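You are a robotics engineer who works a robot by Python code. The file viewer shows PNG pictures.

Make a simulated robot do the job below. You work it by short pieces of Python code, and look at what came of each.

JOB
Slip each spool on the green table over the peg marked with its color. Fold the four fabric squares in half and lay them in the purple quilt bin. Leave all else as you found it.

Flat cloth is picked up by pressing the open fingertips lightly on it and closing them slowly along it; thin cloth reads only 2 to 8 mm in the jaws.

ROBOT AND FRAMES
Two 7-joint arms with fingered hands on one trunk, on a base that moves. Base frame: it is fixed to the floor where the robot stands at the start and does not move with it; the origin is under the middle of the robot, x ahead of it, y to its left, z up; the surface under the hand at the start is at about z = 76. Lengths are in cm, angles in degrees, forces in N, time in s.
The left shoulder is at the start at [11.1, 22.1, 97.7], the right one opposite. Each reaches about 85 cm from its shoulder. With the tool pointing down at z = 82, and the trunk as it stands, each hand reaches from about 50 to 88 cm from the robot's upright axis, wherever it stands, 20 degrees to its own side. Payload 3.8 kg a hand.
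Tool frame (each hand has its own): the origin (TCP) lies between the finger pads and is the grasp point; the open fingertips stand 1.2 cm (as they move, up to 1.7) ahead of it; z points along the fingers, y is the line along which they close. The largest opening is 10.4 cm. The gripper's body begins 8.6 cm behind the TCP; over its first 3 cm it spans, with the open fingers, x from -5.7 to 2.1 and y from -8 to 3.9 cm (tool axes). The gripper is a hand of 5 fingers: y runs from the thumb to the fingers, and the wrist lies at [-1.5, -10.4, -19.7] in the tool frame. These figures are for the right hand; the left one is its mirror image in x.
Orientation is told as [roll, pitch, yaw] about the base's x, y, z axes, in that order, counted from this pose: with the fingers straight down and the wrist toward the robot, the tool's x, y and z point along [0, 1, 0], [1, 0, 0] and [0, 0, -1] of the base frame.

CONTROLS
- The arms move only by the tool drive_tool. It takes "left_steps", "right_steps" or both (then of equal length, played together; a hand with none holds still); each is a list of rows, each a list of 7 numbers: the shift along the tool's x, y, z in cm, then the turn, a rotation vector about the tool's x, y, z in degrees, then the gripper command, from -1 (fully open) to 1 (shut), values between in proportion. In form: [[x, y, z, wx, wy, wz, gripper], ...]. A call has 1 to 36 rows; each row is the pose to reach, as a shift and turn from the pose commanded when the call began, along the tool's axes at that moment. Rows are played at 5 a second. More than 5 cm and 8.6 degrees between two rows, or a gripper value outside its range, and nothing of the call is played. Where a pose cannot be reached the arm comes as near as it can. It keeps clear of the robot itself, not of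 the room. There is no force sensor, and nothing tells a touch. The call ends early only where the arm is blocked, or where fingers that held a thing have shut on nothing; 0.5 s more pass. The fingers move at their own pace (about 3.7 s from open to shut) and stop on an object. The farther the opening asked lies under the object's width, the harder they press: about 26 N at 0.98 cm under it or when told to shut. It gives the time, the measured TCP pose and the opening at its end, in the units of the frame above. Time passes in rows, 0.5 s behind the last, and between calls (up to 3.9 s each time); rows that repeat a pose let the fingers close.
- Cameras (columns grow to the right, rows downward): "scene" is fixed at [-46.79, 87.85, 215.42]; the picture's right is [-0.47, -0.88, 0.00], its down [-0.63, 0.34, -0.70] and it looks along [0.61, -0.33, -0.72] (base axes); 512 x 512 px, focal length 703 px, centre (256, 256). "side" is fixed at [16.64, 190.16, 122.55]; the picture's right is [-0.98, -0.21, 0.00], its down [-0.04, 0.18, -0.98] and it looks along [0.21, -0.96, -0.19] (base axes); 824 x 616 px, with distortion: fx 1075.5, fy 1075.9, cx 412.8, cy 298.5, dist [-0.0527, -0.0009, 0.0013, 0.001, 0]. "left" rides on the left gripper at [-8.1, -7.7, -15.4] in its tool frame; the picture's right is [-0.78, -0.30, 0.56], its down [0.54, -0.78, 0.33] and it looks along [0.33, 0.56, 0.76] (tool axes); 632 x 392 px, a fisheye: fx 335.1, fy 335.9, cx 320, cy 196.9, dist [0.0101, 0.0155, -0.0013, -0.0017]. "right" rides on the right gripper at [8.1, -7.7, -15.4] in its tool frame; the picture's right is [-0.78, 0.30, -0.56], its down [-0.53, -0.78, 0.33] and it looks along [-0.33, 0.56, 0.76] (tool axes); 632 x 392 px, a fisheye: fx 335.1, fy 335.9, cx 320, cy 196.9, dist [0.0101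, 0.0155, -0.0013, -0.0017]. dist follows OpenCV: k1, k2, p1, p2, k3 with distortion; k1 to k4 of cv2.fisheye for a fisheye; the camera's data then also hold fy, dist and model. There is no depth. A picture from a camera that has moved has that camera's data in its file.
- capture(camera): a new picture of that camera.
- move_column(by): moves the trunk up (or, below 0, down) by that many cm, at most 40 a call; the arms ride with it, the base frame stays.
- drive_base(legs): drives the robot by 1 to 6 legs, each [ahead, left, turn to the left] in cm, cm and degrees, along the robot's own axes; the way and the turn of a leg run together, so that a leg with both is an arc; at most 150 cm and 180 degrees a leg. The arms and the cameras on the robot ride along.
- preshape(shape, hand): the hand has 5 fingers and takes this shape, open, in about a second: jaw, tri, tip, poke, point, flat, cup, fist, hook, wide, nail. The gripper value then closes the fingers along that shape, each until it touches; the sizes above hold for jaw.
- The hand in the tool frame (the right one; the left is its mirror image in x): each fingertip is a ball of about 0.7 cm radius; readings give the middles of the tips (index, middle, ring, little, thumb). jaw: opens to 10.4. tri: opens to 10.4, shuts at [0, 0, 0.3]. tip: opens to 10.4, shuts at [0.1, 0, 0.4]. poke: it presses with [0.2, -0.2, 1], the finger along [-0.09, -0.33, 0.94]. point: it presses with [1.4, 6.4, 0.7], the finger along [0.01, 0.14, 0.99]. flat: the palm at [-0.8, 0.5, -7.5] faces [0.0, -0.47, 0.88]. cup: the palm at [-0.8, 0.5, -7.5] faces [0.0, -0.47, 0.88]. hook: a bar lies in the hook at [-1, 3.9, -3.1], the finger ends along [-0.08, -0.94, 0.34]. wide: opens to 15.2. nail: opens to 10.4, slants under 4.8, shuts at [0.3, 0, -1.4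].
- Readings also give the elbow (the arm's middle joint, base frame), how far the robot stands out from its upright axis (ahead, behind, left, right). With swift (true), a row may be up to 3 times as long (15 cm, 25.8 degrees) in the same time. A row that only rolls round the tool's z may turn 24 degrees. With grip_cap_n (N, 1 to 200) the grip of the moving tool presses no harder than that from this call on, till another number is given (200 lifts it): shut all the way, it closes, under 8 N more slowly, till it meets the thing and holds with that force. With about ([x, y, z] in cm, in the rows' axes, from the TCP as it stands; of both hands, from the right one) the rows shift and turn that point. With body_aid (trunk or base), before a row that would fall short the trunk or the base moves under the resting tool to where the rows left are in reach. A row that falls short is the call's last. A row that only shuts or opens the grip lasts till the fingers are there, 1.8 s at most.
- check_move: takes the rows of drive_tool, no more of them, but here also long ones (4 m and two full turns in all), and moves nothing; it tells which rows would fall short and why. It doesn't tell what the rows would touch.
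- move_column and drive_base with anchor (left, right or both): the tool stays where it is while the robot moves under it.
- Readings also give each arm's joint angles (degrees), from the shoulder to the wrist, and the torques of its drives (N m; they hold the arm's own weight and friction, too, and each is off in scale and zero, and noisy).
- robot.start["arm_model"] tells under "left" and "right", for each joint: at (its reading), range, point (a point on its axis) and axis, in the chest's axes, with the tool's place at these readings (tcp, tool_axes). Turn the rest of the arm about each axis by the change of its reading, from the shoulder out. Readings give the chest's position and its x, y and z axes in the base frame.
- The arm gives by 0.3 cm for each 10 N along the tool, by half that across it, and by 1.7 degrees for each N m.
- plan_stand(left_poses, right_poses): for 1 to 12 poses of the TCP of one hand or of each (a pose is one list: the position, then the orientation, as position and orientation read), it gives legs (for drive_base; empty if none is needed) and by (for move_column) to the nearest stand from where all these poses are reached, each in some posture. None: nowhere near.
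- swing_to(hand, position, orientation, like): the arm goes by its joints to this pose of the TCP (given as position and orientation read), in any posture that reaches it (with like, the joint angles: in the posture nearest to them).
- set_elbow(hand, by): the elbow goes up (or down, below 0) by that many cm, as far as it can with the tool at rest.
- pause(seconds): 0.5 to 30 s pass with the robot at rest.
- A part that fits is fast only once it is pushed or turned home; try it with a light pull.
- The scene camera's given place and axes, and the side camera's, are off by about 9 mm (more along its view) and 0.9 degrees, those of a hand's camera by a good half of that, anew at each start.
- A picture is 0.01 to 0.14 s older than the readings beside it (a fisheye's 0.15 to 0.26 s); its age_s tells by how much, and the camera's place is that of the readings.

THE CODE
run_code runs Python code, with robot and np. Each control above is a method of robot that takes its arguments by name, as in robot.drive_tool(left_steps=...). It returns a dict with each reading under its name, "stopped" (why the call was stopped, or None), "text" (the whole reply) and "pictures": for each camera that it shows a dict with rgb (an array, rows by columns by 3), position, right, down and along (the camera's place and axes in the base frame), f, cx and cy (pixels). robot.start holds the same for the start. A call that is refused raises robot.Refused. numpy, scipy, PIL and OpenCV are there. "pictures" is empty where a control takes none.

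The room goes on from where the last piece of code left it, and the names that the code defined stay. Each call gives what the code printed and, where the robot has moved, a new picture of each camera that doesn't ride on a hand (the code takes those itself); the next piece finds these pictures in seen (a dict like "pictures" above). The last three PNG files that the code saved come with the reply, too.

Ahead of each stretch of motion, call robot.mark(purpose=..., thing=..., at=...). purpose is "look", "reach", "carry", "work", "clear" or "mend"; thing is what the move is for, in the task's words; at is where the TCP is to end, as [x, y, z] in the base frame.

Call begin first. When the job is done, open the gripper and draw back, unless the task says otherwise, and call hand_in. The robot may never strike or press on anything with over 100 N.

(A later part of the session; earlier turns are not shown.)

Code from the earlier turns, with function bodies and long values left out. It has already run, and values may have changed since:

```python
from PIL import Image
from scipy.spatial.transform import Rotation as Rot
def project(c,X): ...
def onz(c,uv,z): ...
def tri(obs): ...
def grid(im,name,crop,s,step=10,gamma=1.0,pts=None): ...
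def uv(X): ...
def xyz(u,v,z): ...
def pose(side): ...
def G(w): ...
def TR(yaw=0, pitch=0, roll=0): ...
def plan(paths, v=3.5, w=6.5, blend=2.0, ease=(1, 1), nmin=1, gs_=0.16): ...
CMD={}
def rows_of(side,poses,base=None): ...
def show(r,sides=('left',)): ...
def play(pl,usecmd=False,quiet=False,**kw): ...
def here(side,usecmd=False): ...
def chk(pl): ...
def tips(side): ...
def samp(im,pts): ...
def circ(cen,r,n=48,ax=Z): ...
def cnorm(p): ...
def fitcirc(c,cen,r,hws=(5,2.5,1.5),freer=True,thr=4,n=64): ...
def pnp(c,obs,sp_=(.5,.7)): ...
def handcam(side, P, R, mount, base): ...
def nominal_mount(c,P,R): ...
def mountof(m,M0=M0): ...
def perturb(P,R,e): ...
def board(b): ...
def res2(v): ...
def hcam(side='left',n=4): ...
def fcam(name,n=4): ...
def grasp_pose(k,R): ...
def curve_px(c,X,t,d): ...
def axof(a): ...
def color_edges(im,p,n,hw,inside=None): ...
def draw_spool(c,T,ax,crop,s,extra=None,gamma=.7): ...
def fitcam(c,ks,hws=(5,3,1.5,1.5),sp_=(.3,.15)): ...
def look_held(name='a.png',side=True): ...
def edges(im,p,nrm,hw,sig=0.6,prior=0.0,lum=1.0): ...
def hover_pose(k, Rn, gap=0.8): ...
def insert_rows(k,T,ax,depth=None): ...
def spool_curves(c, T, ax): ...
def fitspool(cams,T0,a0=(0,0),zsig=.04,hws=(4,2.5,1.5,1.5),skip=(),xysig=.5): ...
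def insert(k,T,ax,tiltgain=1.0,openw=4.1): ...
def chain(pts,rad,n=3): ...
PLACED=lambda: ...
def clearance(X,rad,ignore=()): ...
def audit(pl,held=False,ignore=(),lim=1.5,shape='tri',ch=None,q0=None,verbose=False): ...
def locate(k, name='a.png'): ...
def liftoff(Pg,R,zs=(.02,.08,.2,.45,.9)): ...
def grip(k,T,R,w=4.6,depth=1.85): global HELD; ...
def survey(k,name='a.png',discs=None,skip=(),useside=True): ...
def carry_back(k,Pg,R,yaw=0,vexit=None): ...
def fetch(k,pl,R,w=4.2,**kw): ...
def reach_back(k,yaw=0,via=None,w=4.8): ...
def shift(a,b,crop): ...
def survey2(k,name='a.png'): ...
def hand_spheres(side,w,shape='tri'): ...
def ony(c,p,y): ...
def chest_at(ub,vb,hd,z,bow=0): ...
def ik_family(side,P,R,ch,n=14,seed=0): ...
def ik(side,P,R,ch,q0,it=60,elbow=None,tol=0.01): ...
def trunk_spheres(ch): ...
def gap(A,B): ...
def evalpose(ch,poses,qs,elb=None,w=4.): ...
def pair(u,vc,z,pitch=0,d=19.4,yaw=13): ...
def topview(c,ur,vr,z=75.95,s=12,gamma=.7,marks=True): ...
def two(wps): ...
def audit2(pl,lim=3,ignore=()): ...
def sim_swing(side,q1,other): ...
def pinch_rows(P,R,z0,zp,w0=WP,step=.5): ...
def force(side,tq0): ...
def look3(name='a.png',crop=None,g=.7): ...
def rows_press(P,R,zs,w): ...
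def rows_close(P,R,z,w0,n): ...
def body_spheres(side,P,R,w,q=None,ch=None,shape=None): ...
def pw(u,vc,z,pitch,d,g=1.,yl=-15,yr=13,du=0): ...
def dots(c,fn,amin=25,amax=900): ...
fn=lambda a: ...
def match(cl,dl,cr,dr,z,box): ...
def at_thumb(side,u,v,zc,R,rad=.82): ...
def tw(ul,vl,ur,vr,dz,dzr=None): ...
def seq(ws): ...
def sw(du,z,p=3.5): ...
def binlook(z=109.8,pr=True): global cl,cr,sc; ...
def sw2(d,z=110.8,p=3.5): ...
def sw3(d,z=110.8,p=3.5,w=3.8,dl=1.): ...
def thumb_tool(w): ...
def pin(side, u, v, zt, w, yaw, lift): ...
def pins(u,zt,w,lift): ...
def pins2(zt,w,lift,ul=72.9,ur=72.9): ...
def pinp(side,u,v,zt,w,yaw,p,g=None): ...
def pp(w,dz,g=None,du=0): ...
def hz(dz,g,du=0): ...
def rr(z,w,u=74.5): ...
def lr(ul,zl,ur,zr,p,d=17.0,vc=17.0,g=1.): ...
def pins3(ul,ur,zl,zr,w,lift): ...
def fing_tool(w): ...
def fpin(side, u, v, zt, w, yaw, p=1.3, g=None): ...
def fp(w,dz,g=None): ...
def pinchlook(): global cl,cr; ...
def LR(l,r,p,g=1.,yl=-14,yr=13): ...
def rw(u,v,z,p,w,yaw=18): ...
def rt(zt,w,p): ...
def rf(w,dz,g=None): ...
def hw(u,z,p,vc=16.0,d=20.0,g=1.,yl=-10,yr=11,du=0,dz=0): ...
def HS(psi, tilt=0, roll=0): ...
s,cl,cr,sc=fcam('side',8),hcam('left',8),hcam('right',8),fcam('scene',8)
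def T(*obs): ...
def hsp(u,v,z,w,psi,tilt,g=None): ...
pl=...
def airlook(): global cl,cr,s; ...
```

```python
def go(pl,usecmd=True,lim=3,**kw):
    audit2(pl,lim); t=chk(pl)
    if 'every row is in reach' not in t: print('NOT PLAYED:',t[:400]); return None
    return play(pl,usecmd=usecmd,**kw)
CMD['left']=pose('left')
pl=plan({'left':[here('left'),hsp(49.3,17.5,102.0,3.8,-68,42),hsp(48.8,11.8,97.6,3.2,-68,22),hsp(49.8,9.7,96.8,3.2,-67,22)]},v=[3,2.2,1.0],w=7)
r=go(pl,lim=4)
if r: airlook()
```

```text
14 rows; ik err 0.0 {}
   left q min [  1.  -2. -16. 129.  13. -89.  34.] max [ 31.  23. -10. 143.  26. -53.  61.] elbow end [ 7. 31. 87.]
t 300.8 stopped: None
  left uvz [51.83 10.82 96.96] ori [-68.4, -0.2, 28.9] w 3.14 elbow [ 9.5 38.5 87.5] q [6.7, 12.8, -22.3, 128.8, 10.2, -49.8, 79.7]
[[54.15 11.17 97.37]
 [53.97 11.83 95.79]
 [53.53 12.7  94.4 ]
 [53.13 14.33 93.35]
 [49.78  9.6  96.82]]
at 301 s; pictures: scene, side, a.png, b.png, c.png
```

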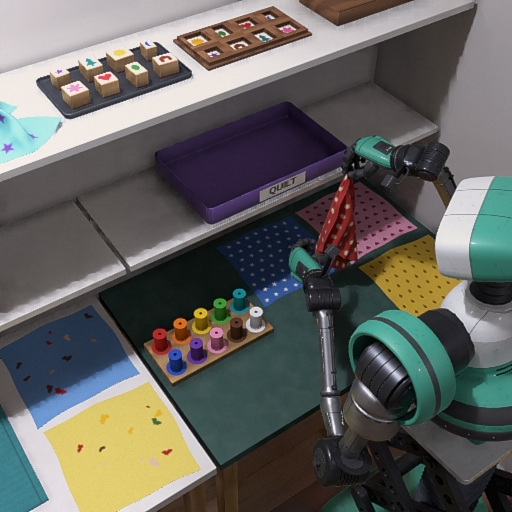

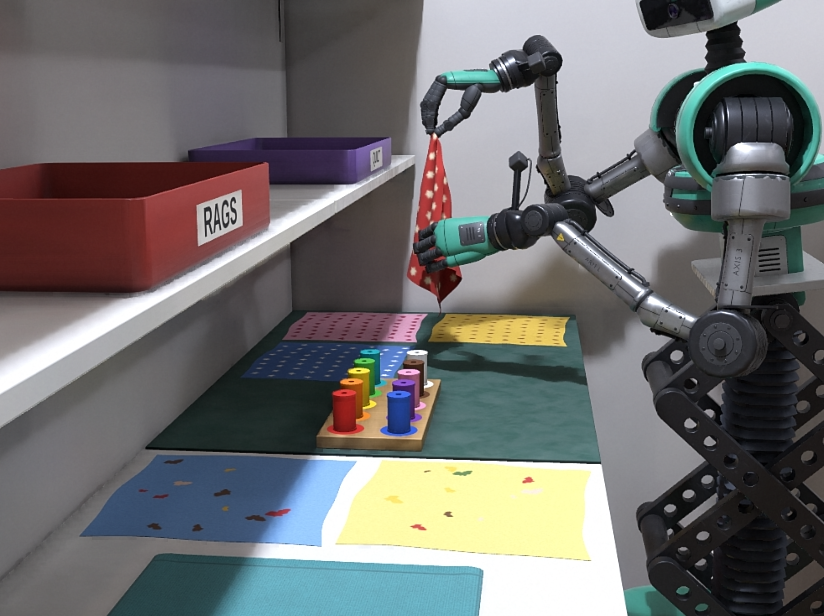

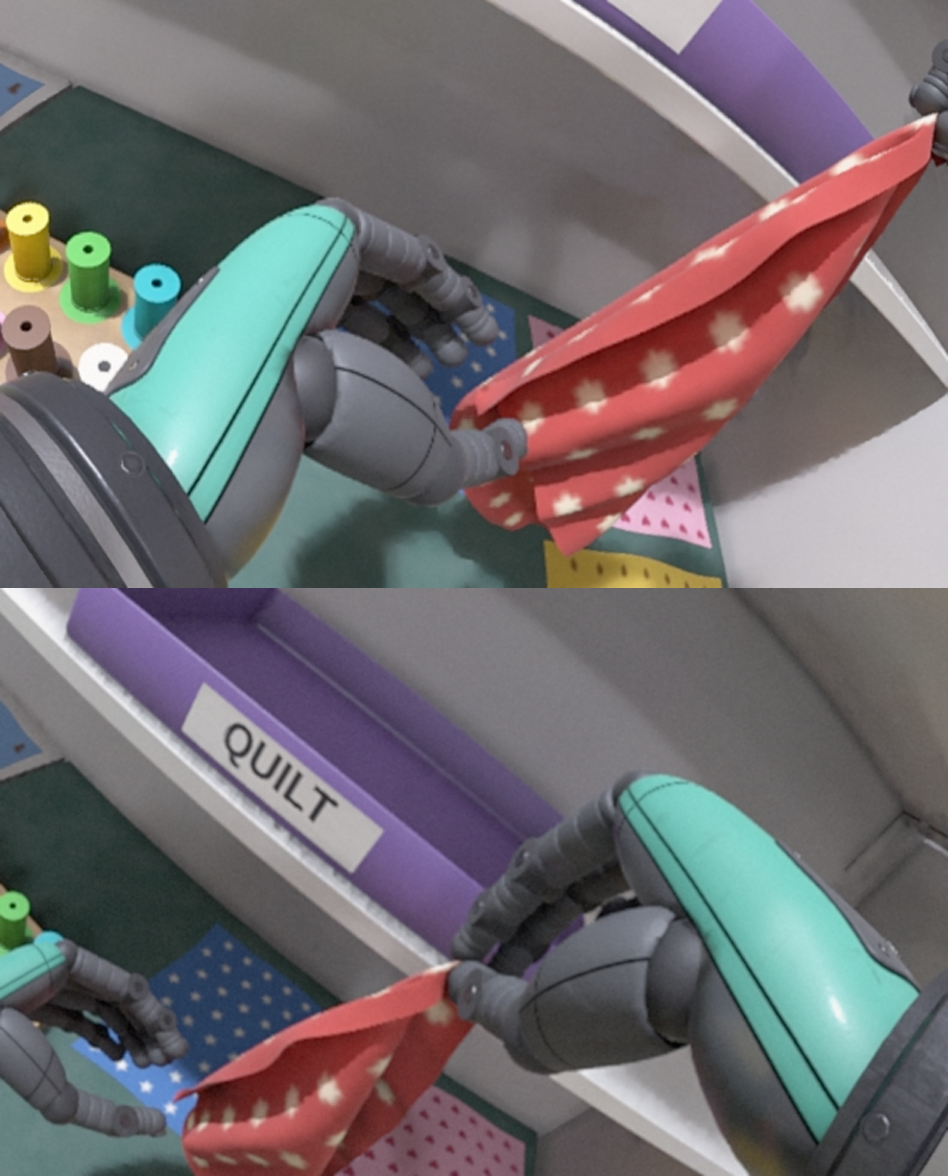

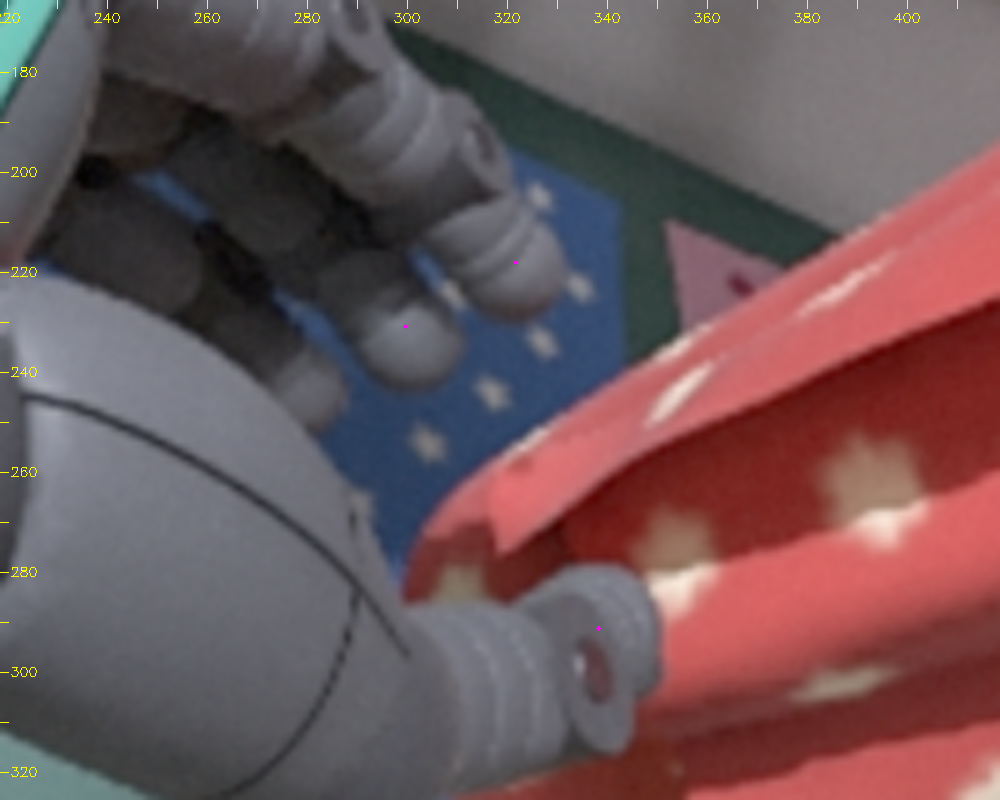

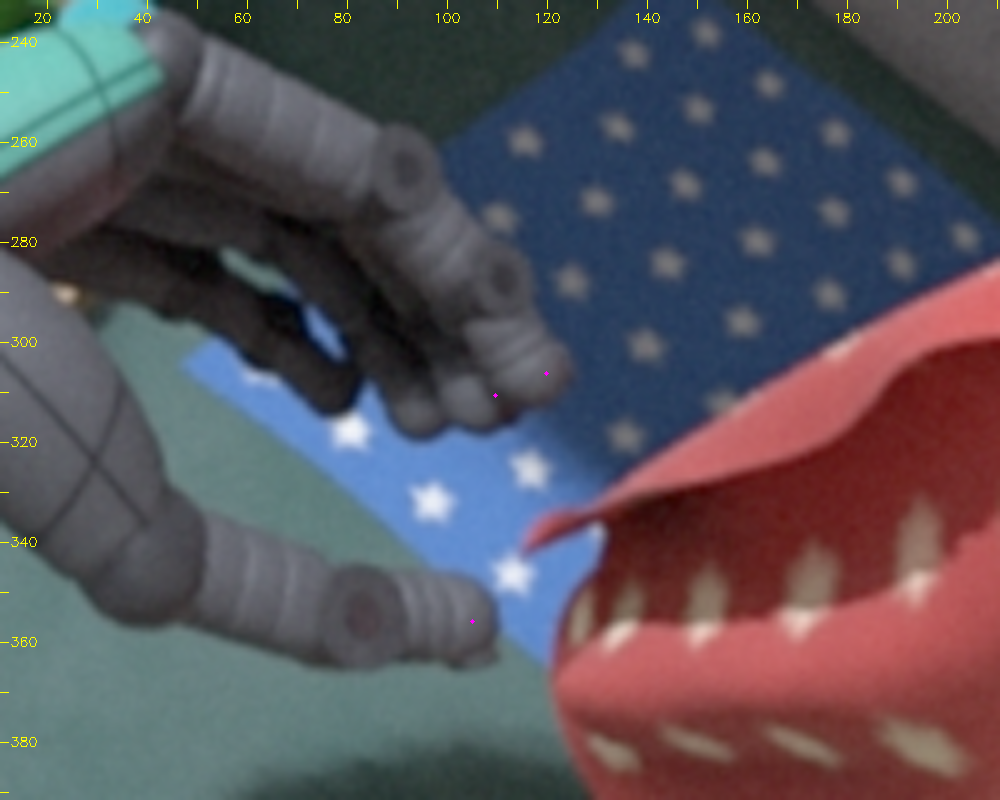

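```python
print('D',T((cl,(319,276)),(cr,(115.5,342))))
for a,b in [((354,278),(135,354)),((394,264),(152,352)),((438,246),(172,349))]: print(T((cl,a),(cr,b)))
# free edge of the flap: intersect right-view edge points with the left-view edge line
eL=np.array([(319,276),(335,265),(350,255),(380,240),(420,225),(460,208),(490,188)],float)
eLd=np.array([np.interp(np.linspace(0,6,300),np.arange(7),eL[:,k]) for k in (0,1)]).T
for b in [(115.5,342),(125,337),(135,333),(150,329),(165,326),(178,321)]:
    best=min(((np.abs(tri([(cl,a),(cr,np.array(b,float))])[1]).sum(),i) for i,a in enumerate(eLd)))
    print(b,eLd[best[1]].round(0),T((cl,eLd[best[1]]),(cr,b))[0])
print(uv(onz(cl,[(354,245)],96.7)),uv(onz(cl,[(317,262)],94.0)),uv(onz(cr,[(131,337)],94.0)))
```

```text
D (array([52.22,  9.68, 94.62]), [[np.float64(-0.5), np.float64(-2.4)], [np.float64(-0.2), np.float64(1.7)]])
(array([52.07,  7.69, 95.69]), [[np.float64(-0.2), np.float64(-0.9)], [np.float64(-0.0), np.float64(0.7)]])
(array([51.9 ,  6.65, 98.41]), [[np.float64(-0.3), np.float64(-1.2)], [np.float64(-0.1), np.float64(0.9)]])
(array([ 51.77,   5.65, 101.17]), [[np.float64(-0.3), np.float64(-1.1)], [np.float64(-0.1), np.float64(0.9)]])
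(115.5, 342) [329. 269.] [51.83  9.67 95.83]
(125, 337) [349. 256.] [52.11  9.2  97.31]
(135, 333) [375. 243.] [52.07  8.66 99.16]
(150, 329) [425. 223.] [ 51.46   7.86 102.34]
(165, 326) [461. 208.] [ 51.34   7.15 104.19]
(178, 321) [481. 194.] [ 51.59   6.67 105.3 ]
[[53.76525791  8.31700537 96.7       ]] [[53.60100142  9.50276556 94.        ]] [[54.08847703  8.93325809 94.        ]]
at 301 s; pictures: none, as the robot has not moved
```

```python
robot.mark(purpose='mend',thing='red fabric square',at=list(hsp(52.6,8.1,96.6,2.4,-62,20)[0]))
pl=plan({'left':[here('left',True),hsp(51.1,8.55,96.7,2.8,-64,21),hsp(52.6,8.1,96.6,2.4,-62,20)]},v=[.8,.6],w=3,blend=.8)
r=go(pl)
if r: airlook()
```

```text
6 rows; ik err 0.0 {}
   left q min [  7.   5. -24. 124.   0. -50.  80.] max [  8.  12. -23. 128.   9. -48.  83.] elbow end [10. 35. 87.]
t 302.3 stopped: None
  left uvz [54.21  9.17 96.81] ori [-70.2, -0.3, 33.9] w 2.37 elbow [11.5 37.9 87.8] q [11.2, 12.2, -28.1, 123.7, -1.8, -47.8, 92.3]
[[56.18  9.55 97.28]
 [55.84 10.07 95.64]
 [55.54 10.86 94.33]
 [54.99 12.46 93.1 ]
 [52.49  8.02 96.73]]
at 302 s; pictures: scene, side, a.png, b.png, c.png
```

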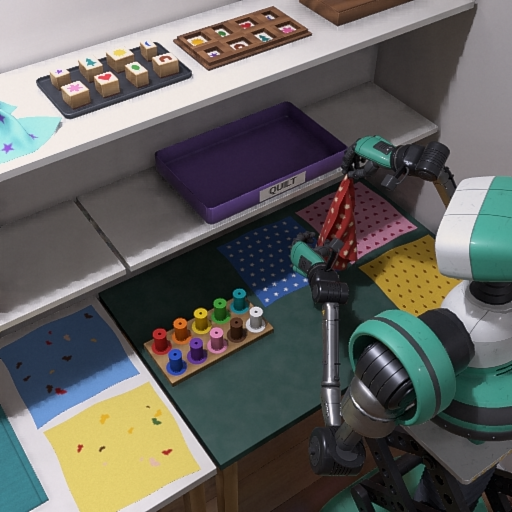

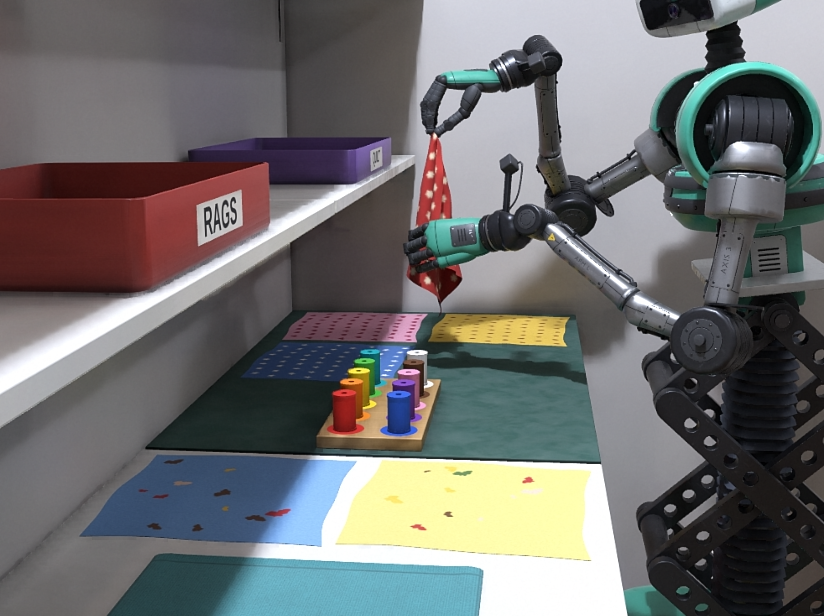

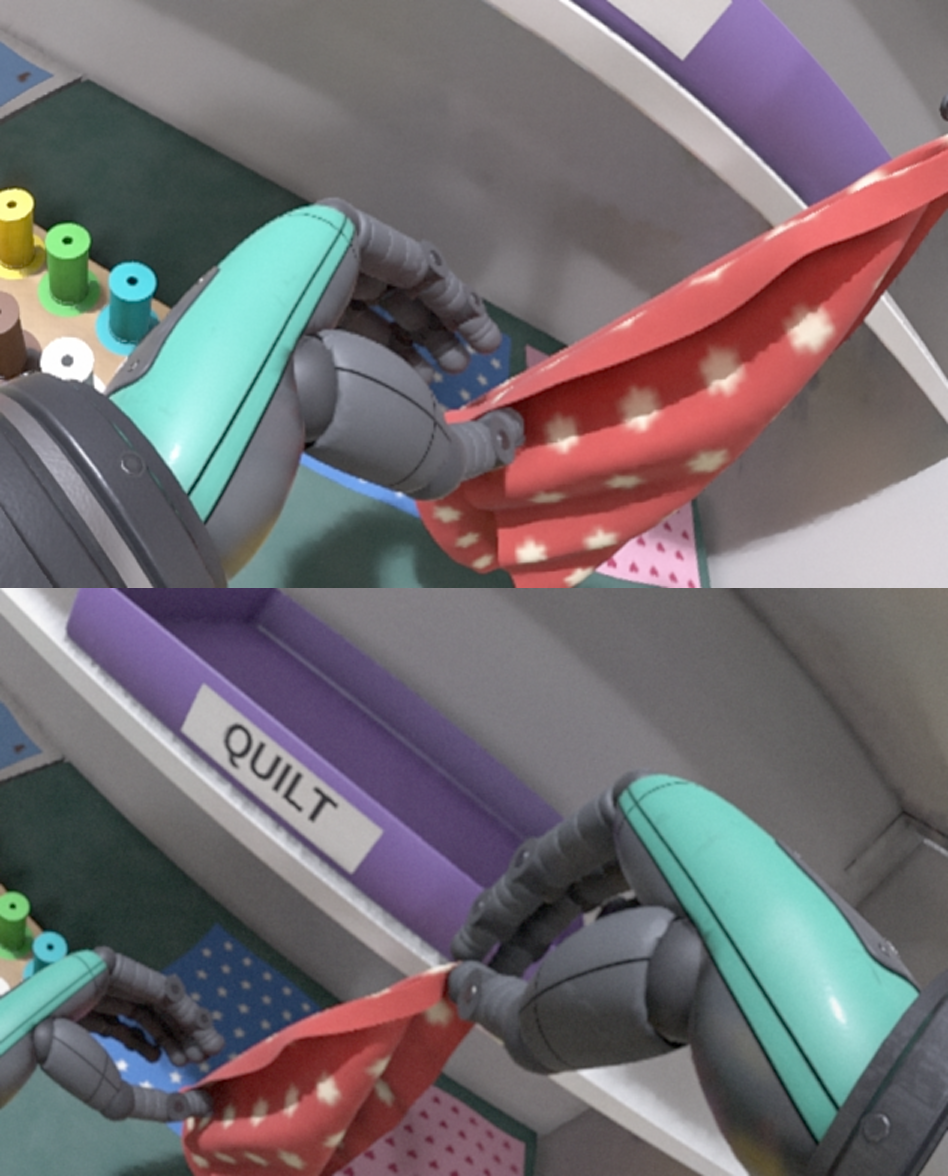

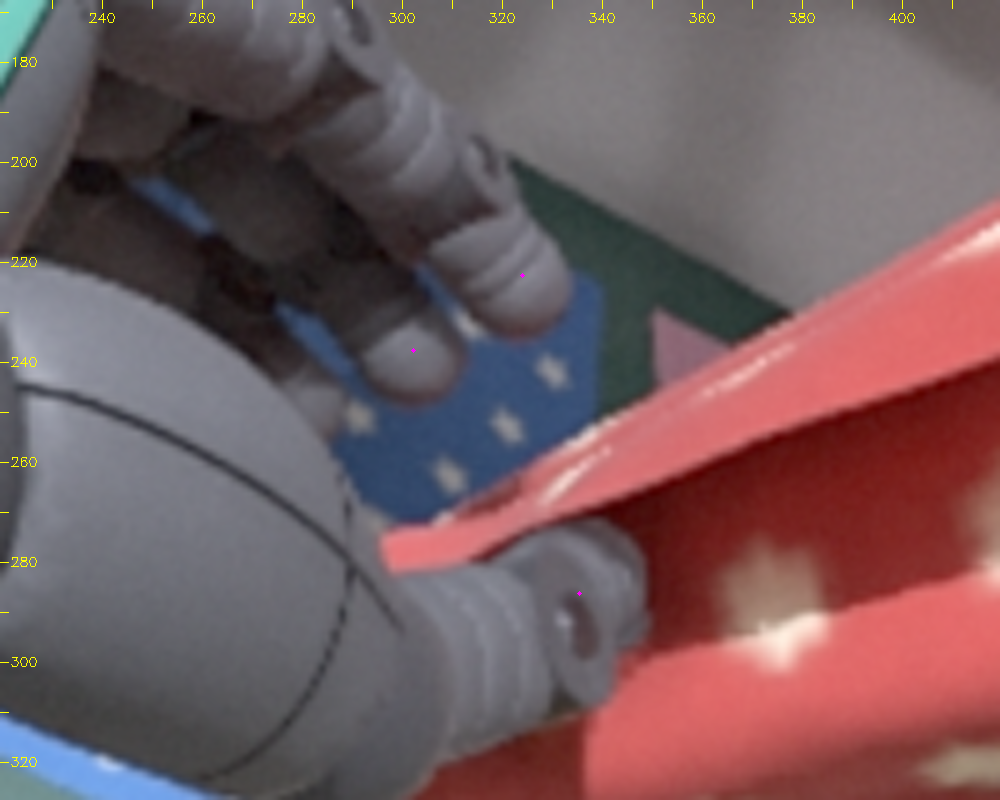

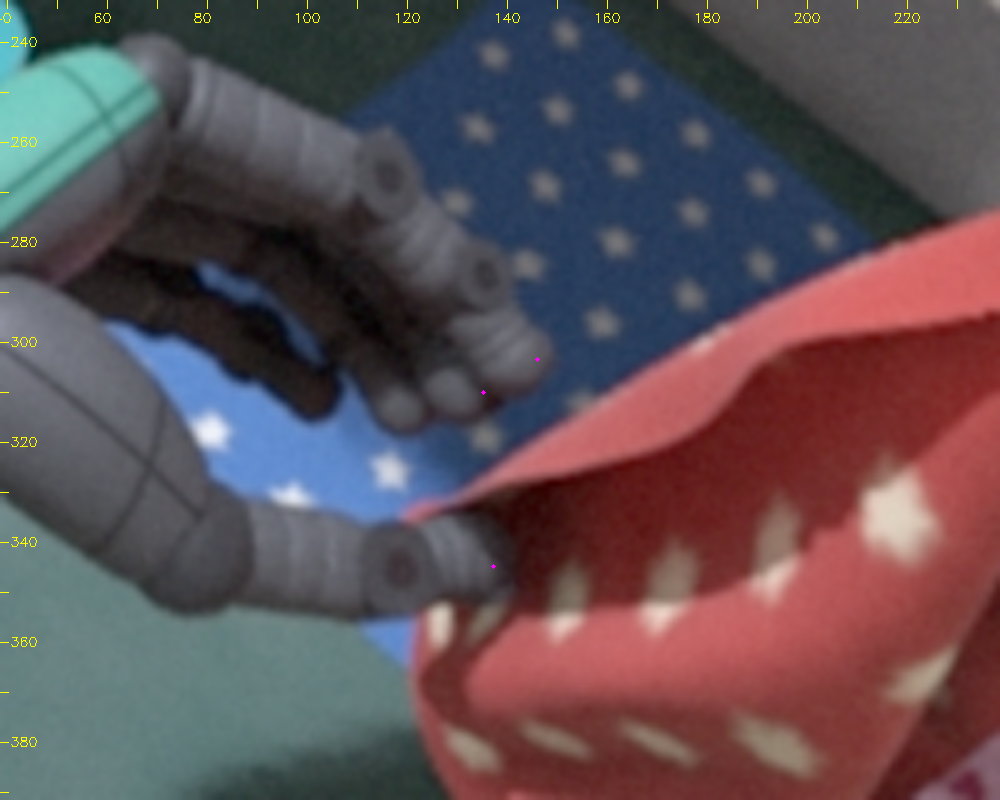

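```python
robot.mark(purpose='mend',thing='red fabric square',at=list(hsp(52.9,8.1,96.6,0.2,-62,20)[0]))
rows=[hsp(52.8,8.05,96.6,1.85,-62,20),hsp(52.9,8.05,96.6,1.3,-62,20),hsp(52.9,8.05,96.6,.75,-62,20),hsp(52.9,8.1,96.6,.2,-62,20,1.),hsp(52.9,8.1,96.6,.2,-62,20,1.)]
r=go({'left':rows})
if r: airlook()
```

```text
5 rows; ik err 0.0 {}
   left q min [ 10.  12. -29. 124.  -3. -48.  92.] max [ 11.  12. -28. 124.  -2. -48.  93.] elbow end [11. 38. 88.]
t 303.8 stopped: None
  left uvz [53.5   8.68 96.81] ori [-70.2, -0.3, 33.9] w 0.0 elbow [11.  37.5 87.6] q [10.1, 11.5, -28.7, 124.6, -3.3, -48.2, 92.4]
[[54.17  8.34 97.29]
 [53.73  8.76 95.64]
 [53.15  9.54 94.19]
 [52.63 11.15 93.18]
 [53.02  7.94 96.71]]
at 304 s; pictures: scene, side, a.png, b.png, c.png
```

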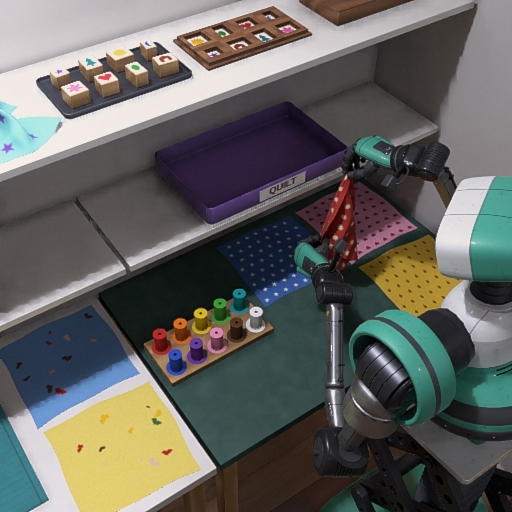

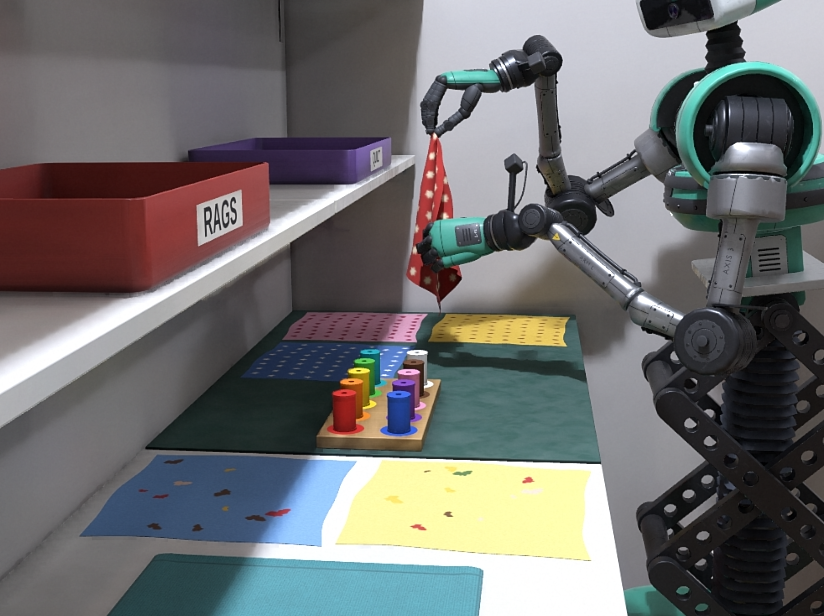

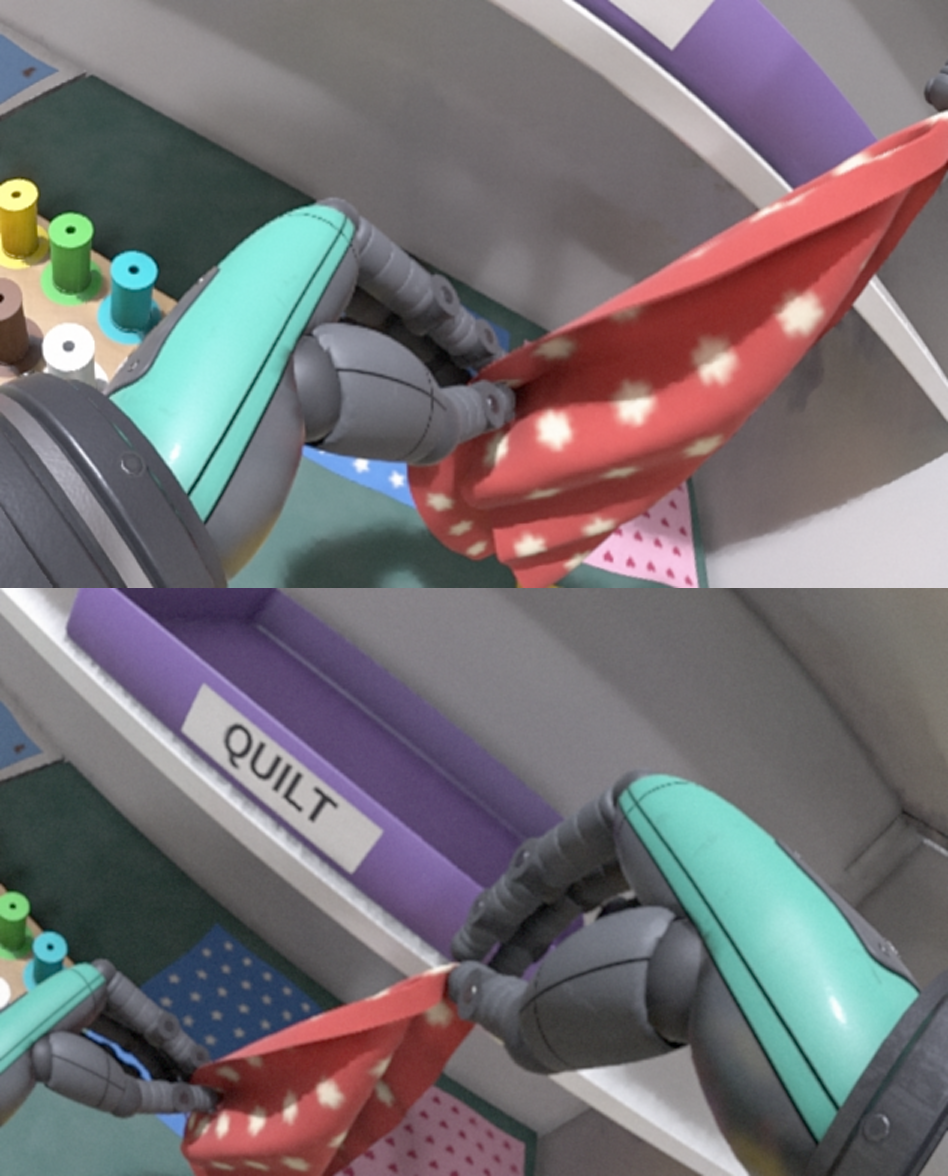

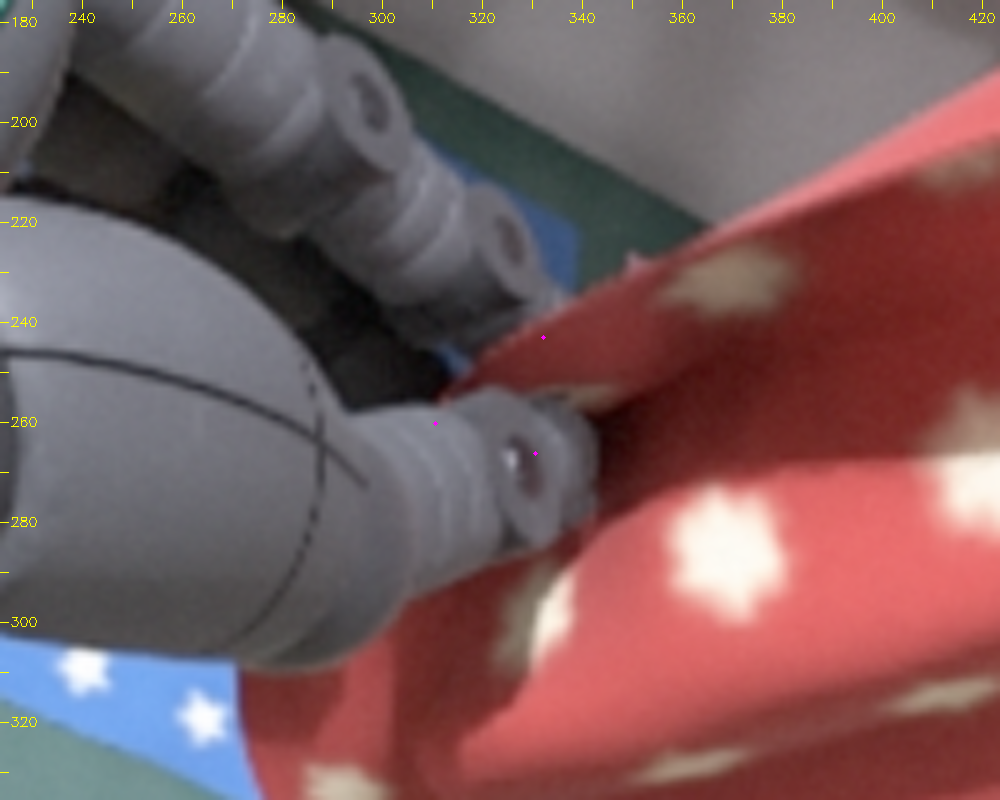

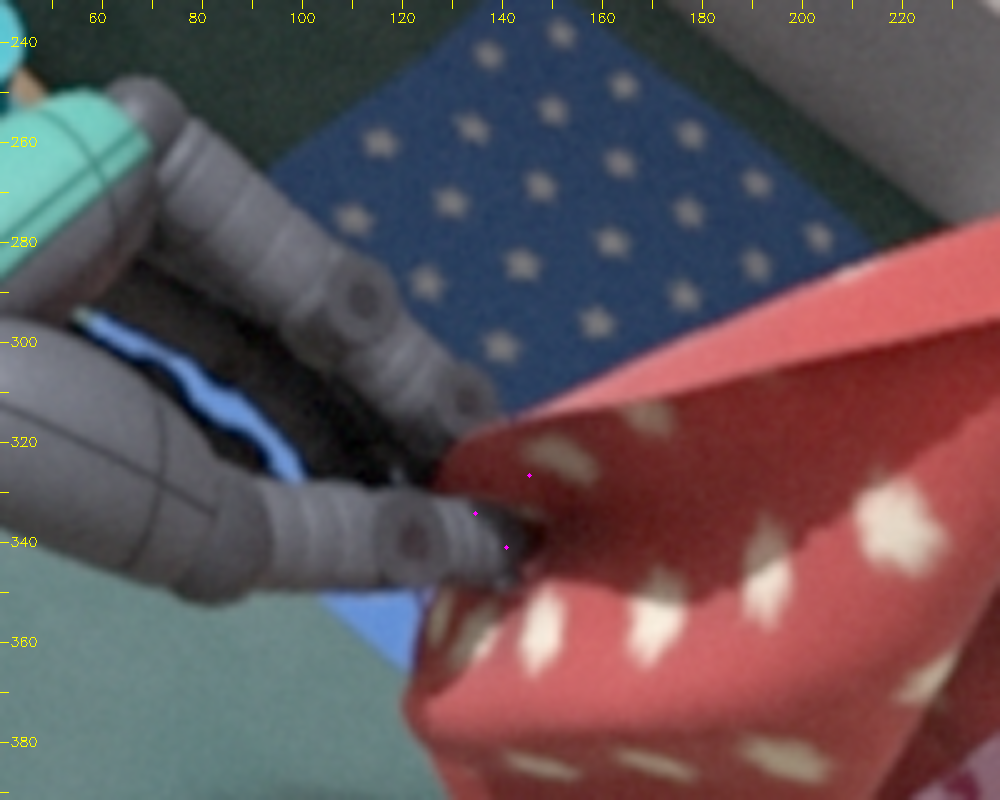

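```python
robot.mark(purpose='mend',thing='red fabric square',at=list(xyz(53.5,21.7,116.5)))
from scipy.spatial.transform import Slerp
L0=here('left',True); R1=TR(-14,30); sl=Slerp([0,1],Rot.from_matrix([L0[1],R1]))
wl=[L0]; wr=[here('right',True)]
a0=np.arctan2(8.7-3.1,115-96.8)
for t in np.linspace(0,1,7)[1:]:
    a=a0+(np.radians(95)-a0)*t; rad=18.2 if t<.99 else 18.7
    wl.append((xyz(53.5,3.1+rad*np.sin(a),115-rad*np.cos(a)),sl(t).as_matrix(),1.))
    wr.append((wr[0][0],TR(11+2*t,28+2*t),1.))
pl=plan({'left':wl,'right':wr},v=2.2,w=6.5)
r=go(pl)
if r: s,cl,cr=look3('a.png',crop=(330,110,550,306))
```

```text
13 rows; ik err 0.0 {}
   left q min [ 12.  14. -30. 126.  -1. -90.  41.] max [ 64.  40. -24. 135.  36. -51.  91.] elbow end [ 28.  50. 106.]
   right q min [  54.   17.  -26.  128.   17. -101.   28.] max [ 56.  18. -25. 130.  18. -98.  30.] elbow end [ 29. -19.  99.]
t 307.1 stopped: None
  left uvz [ 53.4   21.7  116.67] ori [-0.1, -30.1, -8.3] w 0.0 elbow [ 28.1  50.3 105.6] q [64.0, 39.3, -29.9, 130.5, 36.5, -89.3, 40.6]
  right uvz [ 53.38   3.26 115.07] ori [-0.2, -29.7, 19.2] w 0.27 elbow [ 29.  -19.2  99.4] q [54.9, 18.1, -25.1, 129.6, 18.5, -98.3, 28.3]
at 307 s; pictures: scene, side, a.png
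```

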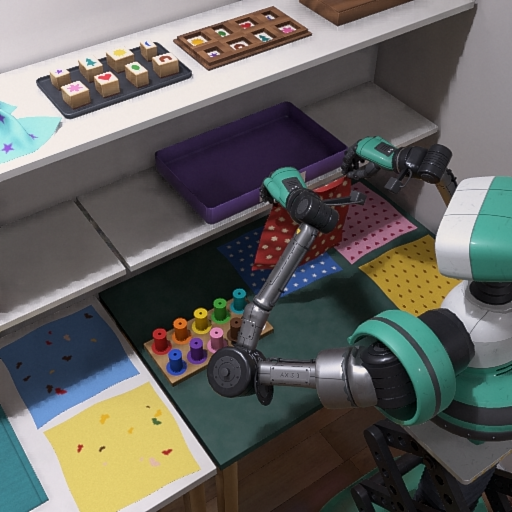

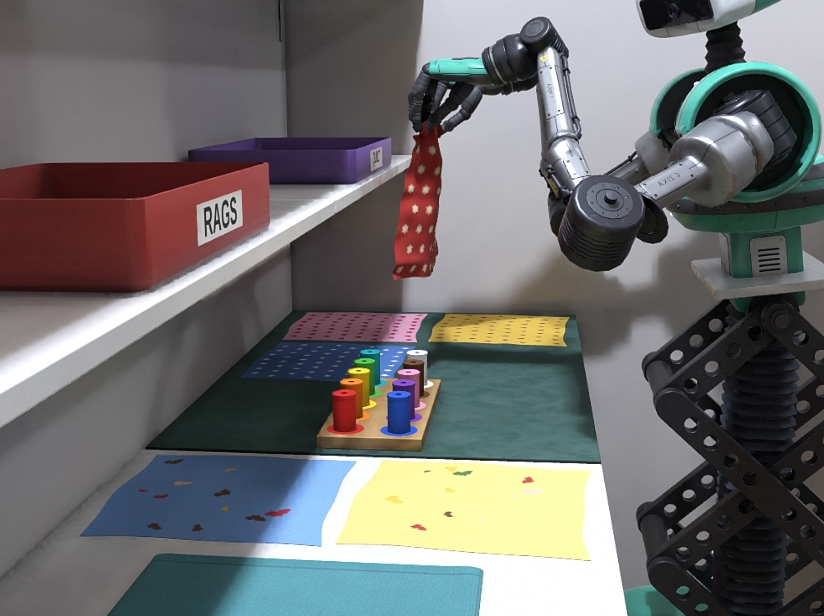

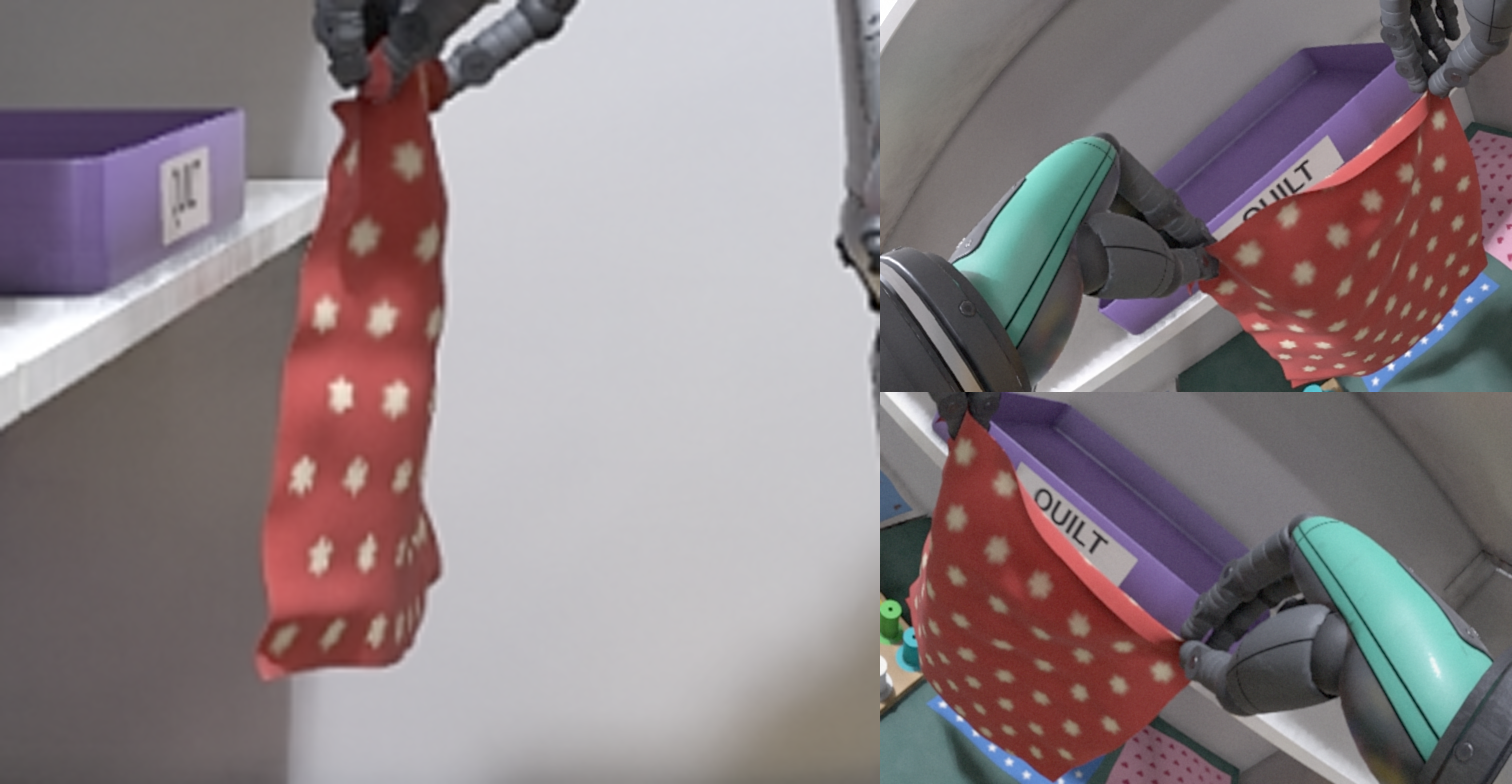

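```python
s,cl,cr=fcam('side',6),hcam('left',6),hcam('right',6)
dl,dr=dots(cl,fn,8),dots(cr,fn,8)
grid(cl['rgb'],'a.png',(290,70,632,392),3,gamma=.6,pts=dl)
grid(cr['rgb'],'b.png',(10,0,352,392),3,gamma=.6,pts=dr)
out=[]
for a in dl:
    c=[]
    for b in dr:
        X,e=tri([(cl,a),(cr,b)]); x=uv(X)
        if 49<x[0]<60 and -3<x[1]<28 and 90<x[2]<118 and np.abs(e).max()<2.2: c.append((np.r_[x,np.abs(e).max()].round(1),b.round()))
    out.append((a.round(),c))
for a,c in out: print(a,[list(map(float,x[0])) for x in c])
```

```text
[545.  94.] [[49.6, 7.3, 117.2, 1.4], [53.0, 4.6, 114.9, 0.5]]
[559. 120.] [[54.0, 3.5, 111.7, 0.5]]
[518. 121.] [[53.2, 7.4, 114.8, 0.6]]
[456. 169.] [[53.7, 12.5, 115.0, 0.7]]
[540. 145.] [[53.7, 6.2, 111.7, 0.4]]
[559. 163.] [[50.3, 7.6, 112.5, 0.2], [54.1, 4.8, 108.6, 0.2]]
[527. 173.] [[49.0, 10.7, 115.1, 1.1], [52.4, 8.8, 111.9, 0.4]]
[418. 176.] []
[583. 184.] [[53.6, 3.4, 105.4, 0.2]]
[535. 187.] [[53.9, 7.8, 108.9, 0.2]]
[410. 192.] []
[492. 200.] [[52.4, 11.9, 112.3, 0.3], [58.7, 9.5, 106.5, 0.4]]
[391. 201.] []
[555. 203.] [[50.2, 9.0, 110.3, 0.8], [54.1, 6.4, 105.7, 0.2]]
[408. 215.] [[52.4, 16.5, 115.6, 0.3]]
[372. 213.] []
[519. 216.] [[52.7, 10.5, 109.3, 0.2]]
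[622. 244.] []
[577. 223.] [[49.8, 8.1, 108.1, 1.8], [53.5, 5.3, 102.5, 0.1]]
[352. 228.] []
[533. 228.] [[53.5, 9.5, 106.3, 0.0]]
[457. 234.] [[52.0, 15.0, 112.5, 0.1]]
[592. 239.] [[49.5, 7.3, 105.6, 1.3], [53.1, 4.3, 99.3, 0.2]]
[551. 244.] [[53.6, 8.4, 103.0, 0.1]]
[493. 248.] [[51.8, 13.5, 109.6, 0.1]]
[369. 253.] [[51.7, 19.5, 115.9, 0.2]]
[515. 260.] [[52.4, 12.3, 106.4, 0.1]]
[569. 259.] [[49.5, 9.6, 105.8, 0.1], [53.1, 7.4, 99.9, 0.1]]
[423. 272.] [[51.2, 17.9, 112.7, 0.1]]
[531. 271.] [[52.7, 11.4, 103.4, 0.2]]
[582. 270.] [[49.5, 8.7, 103.3, 0.4], [53.1, 6.2, 96.5, 0.4]]
[546. 282.] [[52.9, 10.4, 100.2, 0.3]]
[464. 286.] [[51.1, 16.5, 109.5, 0.1]]
[351. 287.] [[52.9, 21.9, 113.7, 1.9]]
[561. 291.] [[49.4, 11.0, 103.4, 0.9], [53.0, 9.2, 97.0, 0.4]]
[344. 289.] []
[381. 291.] []
[491. 295.] [[51.3, 15.3, 106.5, 0.2]]
[333. 298.] [[54.9, 23.9, 112.3, 2.0]]
[510. 303.] [[51.8, 14.4, 103.4, 0.2]]
[384. 305.] [[56.0, 22.0, 108.3, 2.0]]
[524. 309.] [[52.4, 13.4, 100.3, 0.4]]
[424. 313.] [[56.3, 20.2, 103.8, 1.4]]
[540. 313.] [[49.2, 13.4, 103.5, 0.5], [52.7, 12.2, 97.2, 0.5]]
[554. 317.] [[49.3, 12.3, 101.3, 0.5], [52.8, 10.9, 94.1, 0.5]]
[456. 325.] [[51.3, 18.5, 106.4, 0.4], [56.9, 18.9, 98.8, 0.1]]
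[379. 326.] [[54.7, 23.2, 107.8, 0.1]]
[415. 328.] [[58.6, 22.1, 100.6, 1.5]]
[480. 333.] [[51.4, 17.5, 103.4, 0.4], [57.5, 17.6, 94.2, 1.2]]
[498. 335.] [[52.1, 16.5, 100.3, 0.5], [58.1, 16.1, 90.0, 0.6]]
[515. 337.] [[49.3, 15.7, 103.5, 0.4], [52.6, 15.3, 97.2, 0.5]]
[532. 339.] [[49.4, 14.7, 101.1, 0.4], [52.7, 14.0, 94.2, 0.5]]
[407. 344.] [[54.4, 22.7, 104.1, 1.4]]
[442. 344.] [[52.5, 20.4, 103.8, 0.9]]
[467. 353.] []
[488. 357.] [[52.6, 18.3, 97.4, 0.7]]
[403. 357.] []
[435. 357.] [[53.8, 21.8, 101.4, 1.5]]
[507. 358.] [[49.7, 17.1, 101.2, 2.0], [52.7, 16.9, 94.4, 0.6]]
[458. 366.] [[53.5, 21.0, 97.8, 0.6]]
[428. 369.] [[55.0, 23.5, 98.2, 0.7]]
[479. 373.] [[54.7, 20.2, 92.7, 2.0], [53.3, 20.0, 94.6, 0.8]]
[450. 385.] [[49.4, 21.5, 103.5, 0.1], [52.9, 22.6, 97.1, 0.3]]
at 308 s; pictures: a.png, b.png
```

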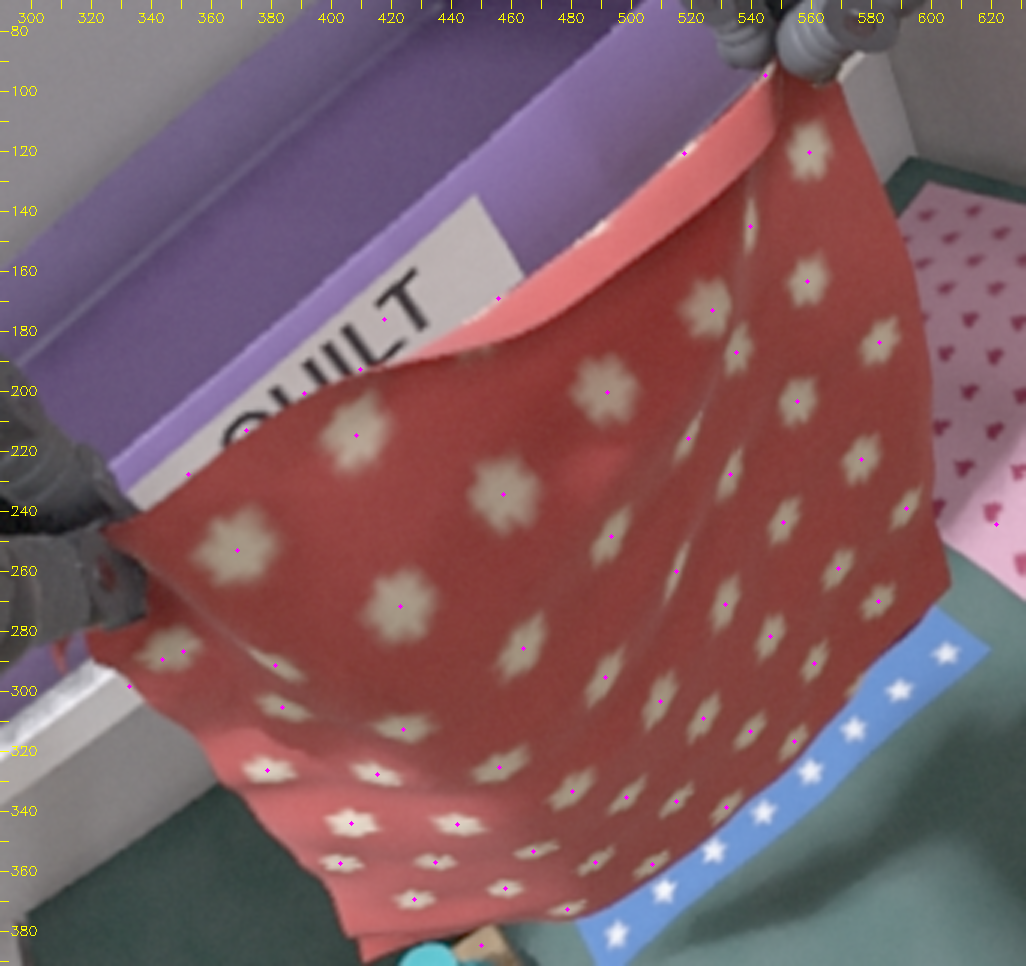

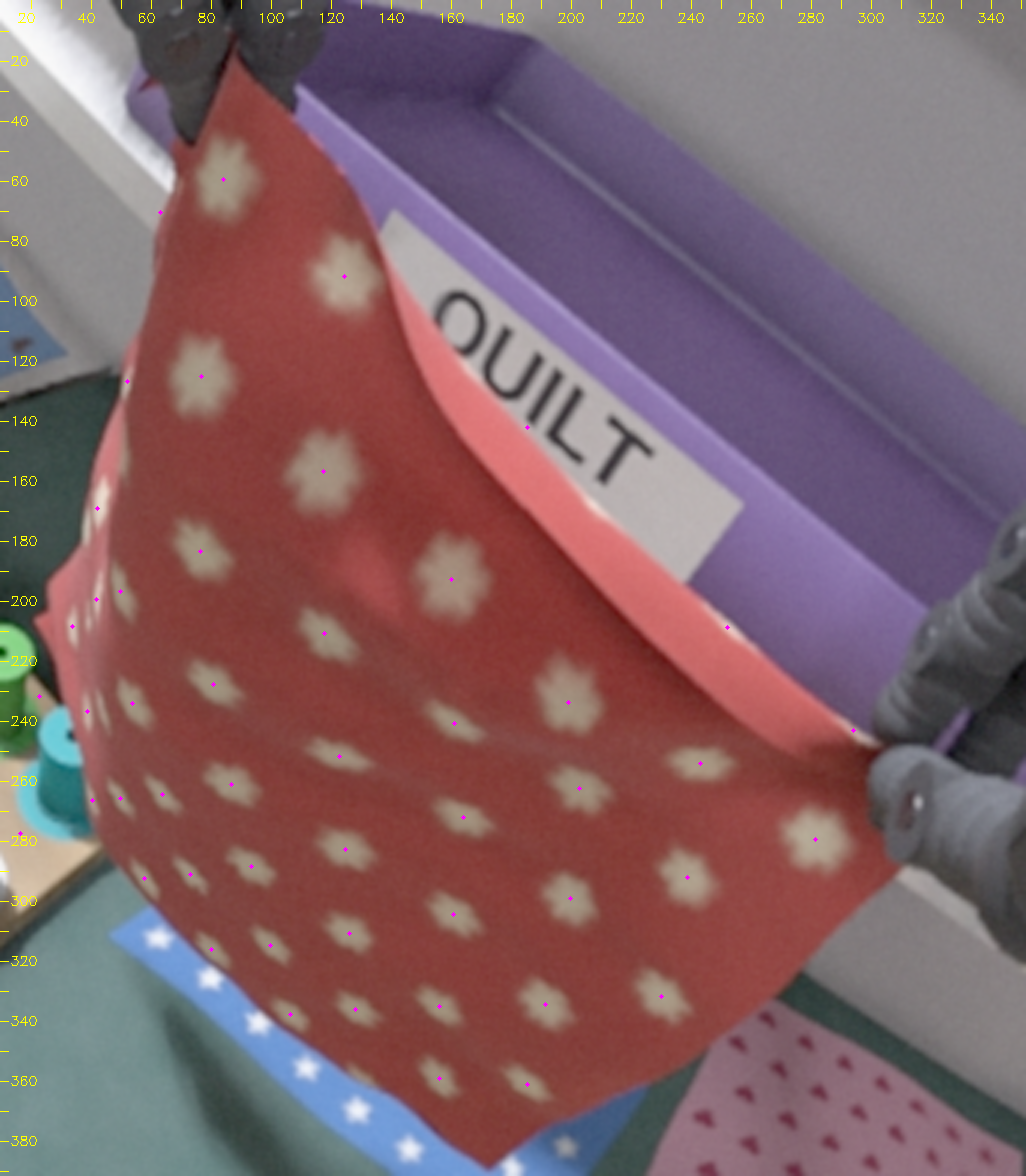

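```python
def H(u,z,p,vc=15.0,d=20.1,g=1.,yl=-10,yr=11,du=0,dz=0): return hw(u,z,p,vc,d,g,yl,yr,du,dz)
now=lambda:(here('left',True),here('right',True))
for ztop,pt in ((131.3,56),(133,64),(134,70)):
    pl=plan(two([now(),H(53.5,124,44,14.5),H(55,ztop-.5,pt),H(66,ztop,pt),H(73,ztop,pt)]),v=[2.5,2.5,2.2,1.3],w=5)
    print(ztop,pt); audit2(pl,5); print(chk(pl)[:200])
```

```text
131.3 56
18 rows; ik err 0.0 {'l:upper': (2.3, 12), 'r:upper': (2.3, 12)}
   left q min [ 64.  28. -33.  91.  21. -89.  30.] max [ 80.  42. -24. 133.  36. -53.  42.] elbow end [ 33.  45. 111.]
   right q min [ 56.   9. -28.  86.   7. -97.  25.] max [ 77.  18. -25. 130.  17. -57.  30.] elbow end [ 35. -15. 109.]
every row is in reach
133 64
20 rows; ik err 0.0 {'l:upper': (1.5, 13), 'r:upper': (1.5, 13)}
   left q min [ 64.  28. -33.  92.  15. -89.  34.] max [ 77.  42. -24. 134.  36. -46.  43.] elbow end [ 33.  45. 110.]
   right q min [ 56.  10. -28.  88.   2. -97.  29.] max [ 75.  18. -25. 130.  17. -49.  32.] elbow end [ 34. -15. 108.]
every row is in reach
134 70
21 rows; ik err 0.0 {'l:upper': (1.2, 15), 'r:upper': (1.2, 15)}
   left q min [ 63.  28. -32.  93.   8. -89.  39.] max [ 75.  42. -23. 134.  36. -40.  44.] elbow end [ 32.  45. 109.]
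   right q min [ 56.  11. -29.  89.  -3. -97.  29.] max [ 74.  18. -25. 130.  17. -43.  34.] elbow end [ 34. -15. 107.]
every row is in reach
at 308 s; pictures: scene, side
```

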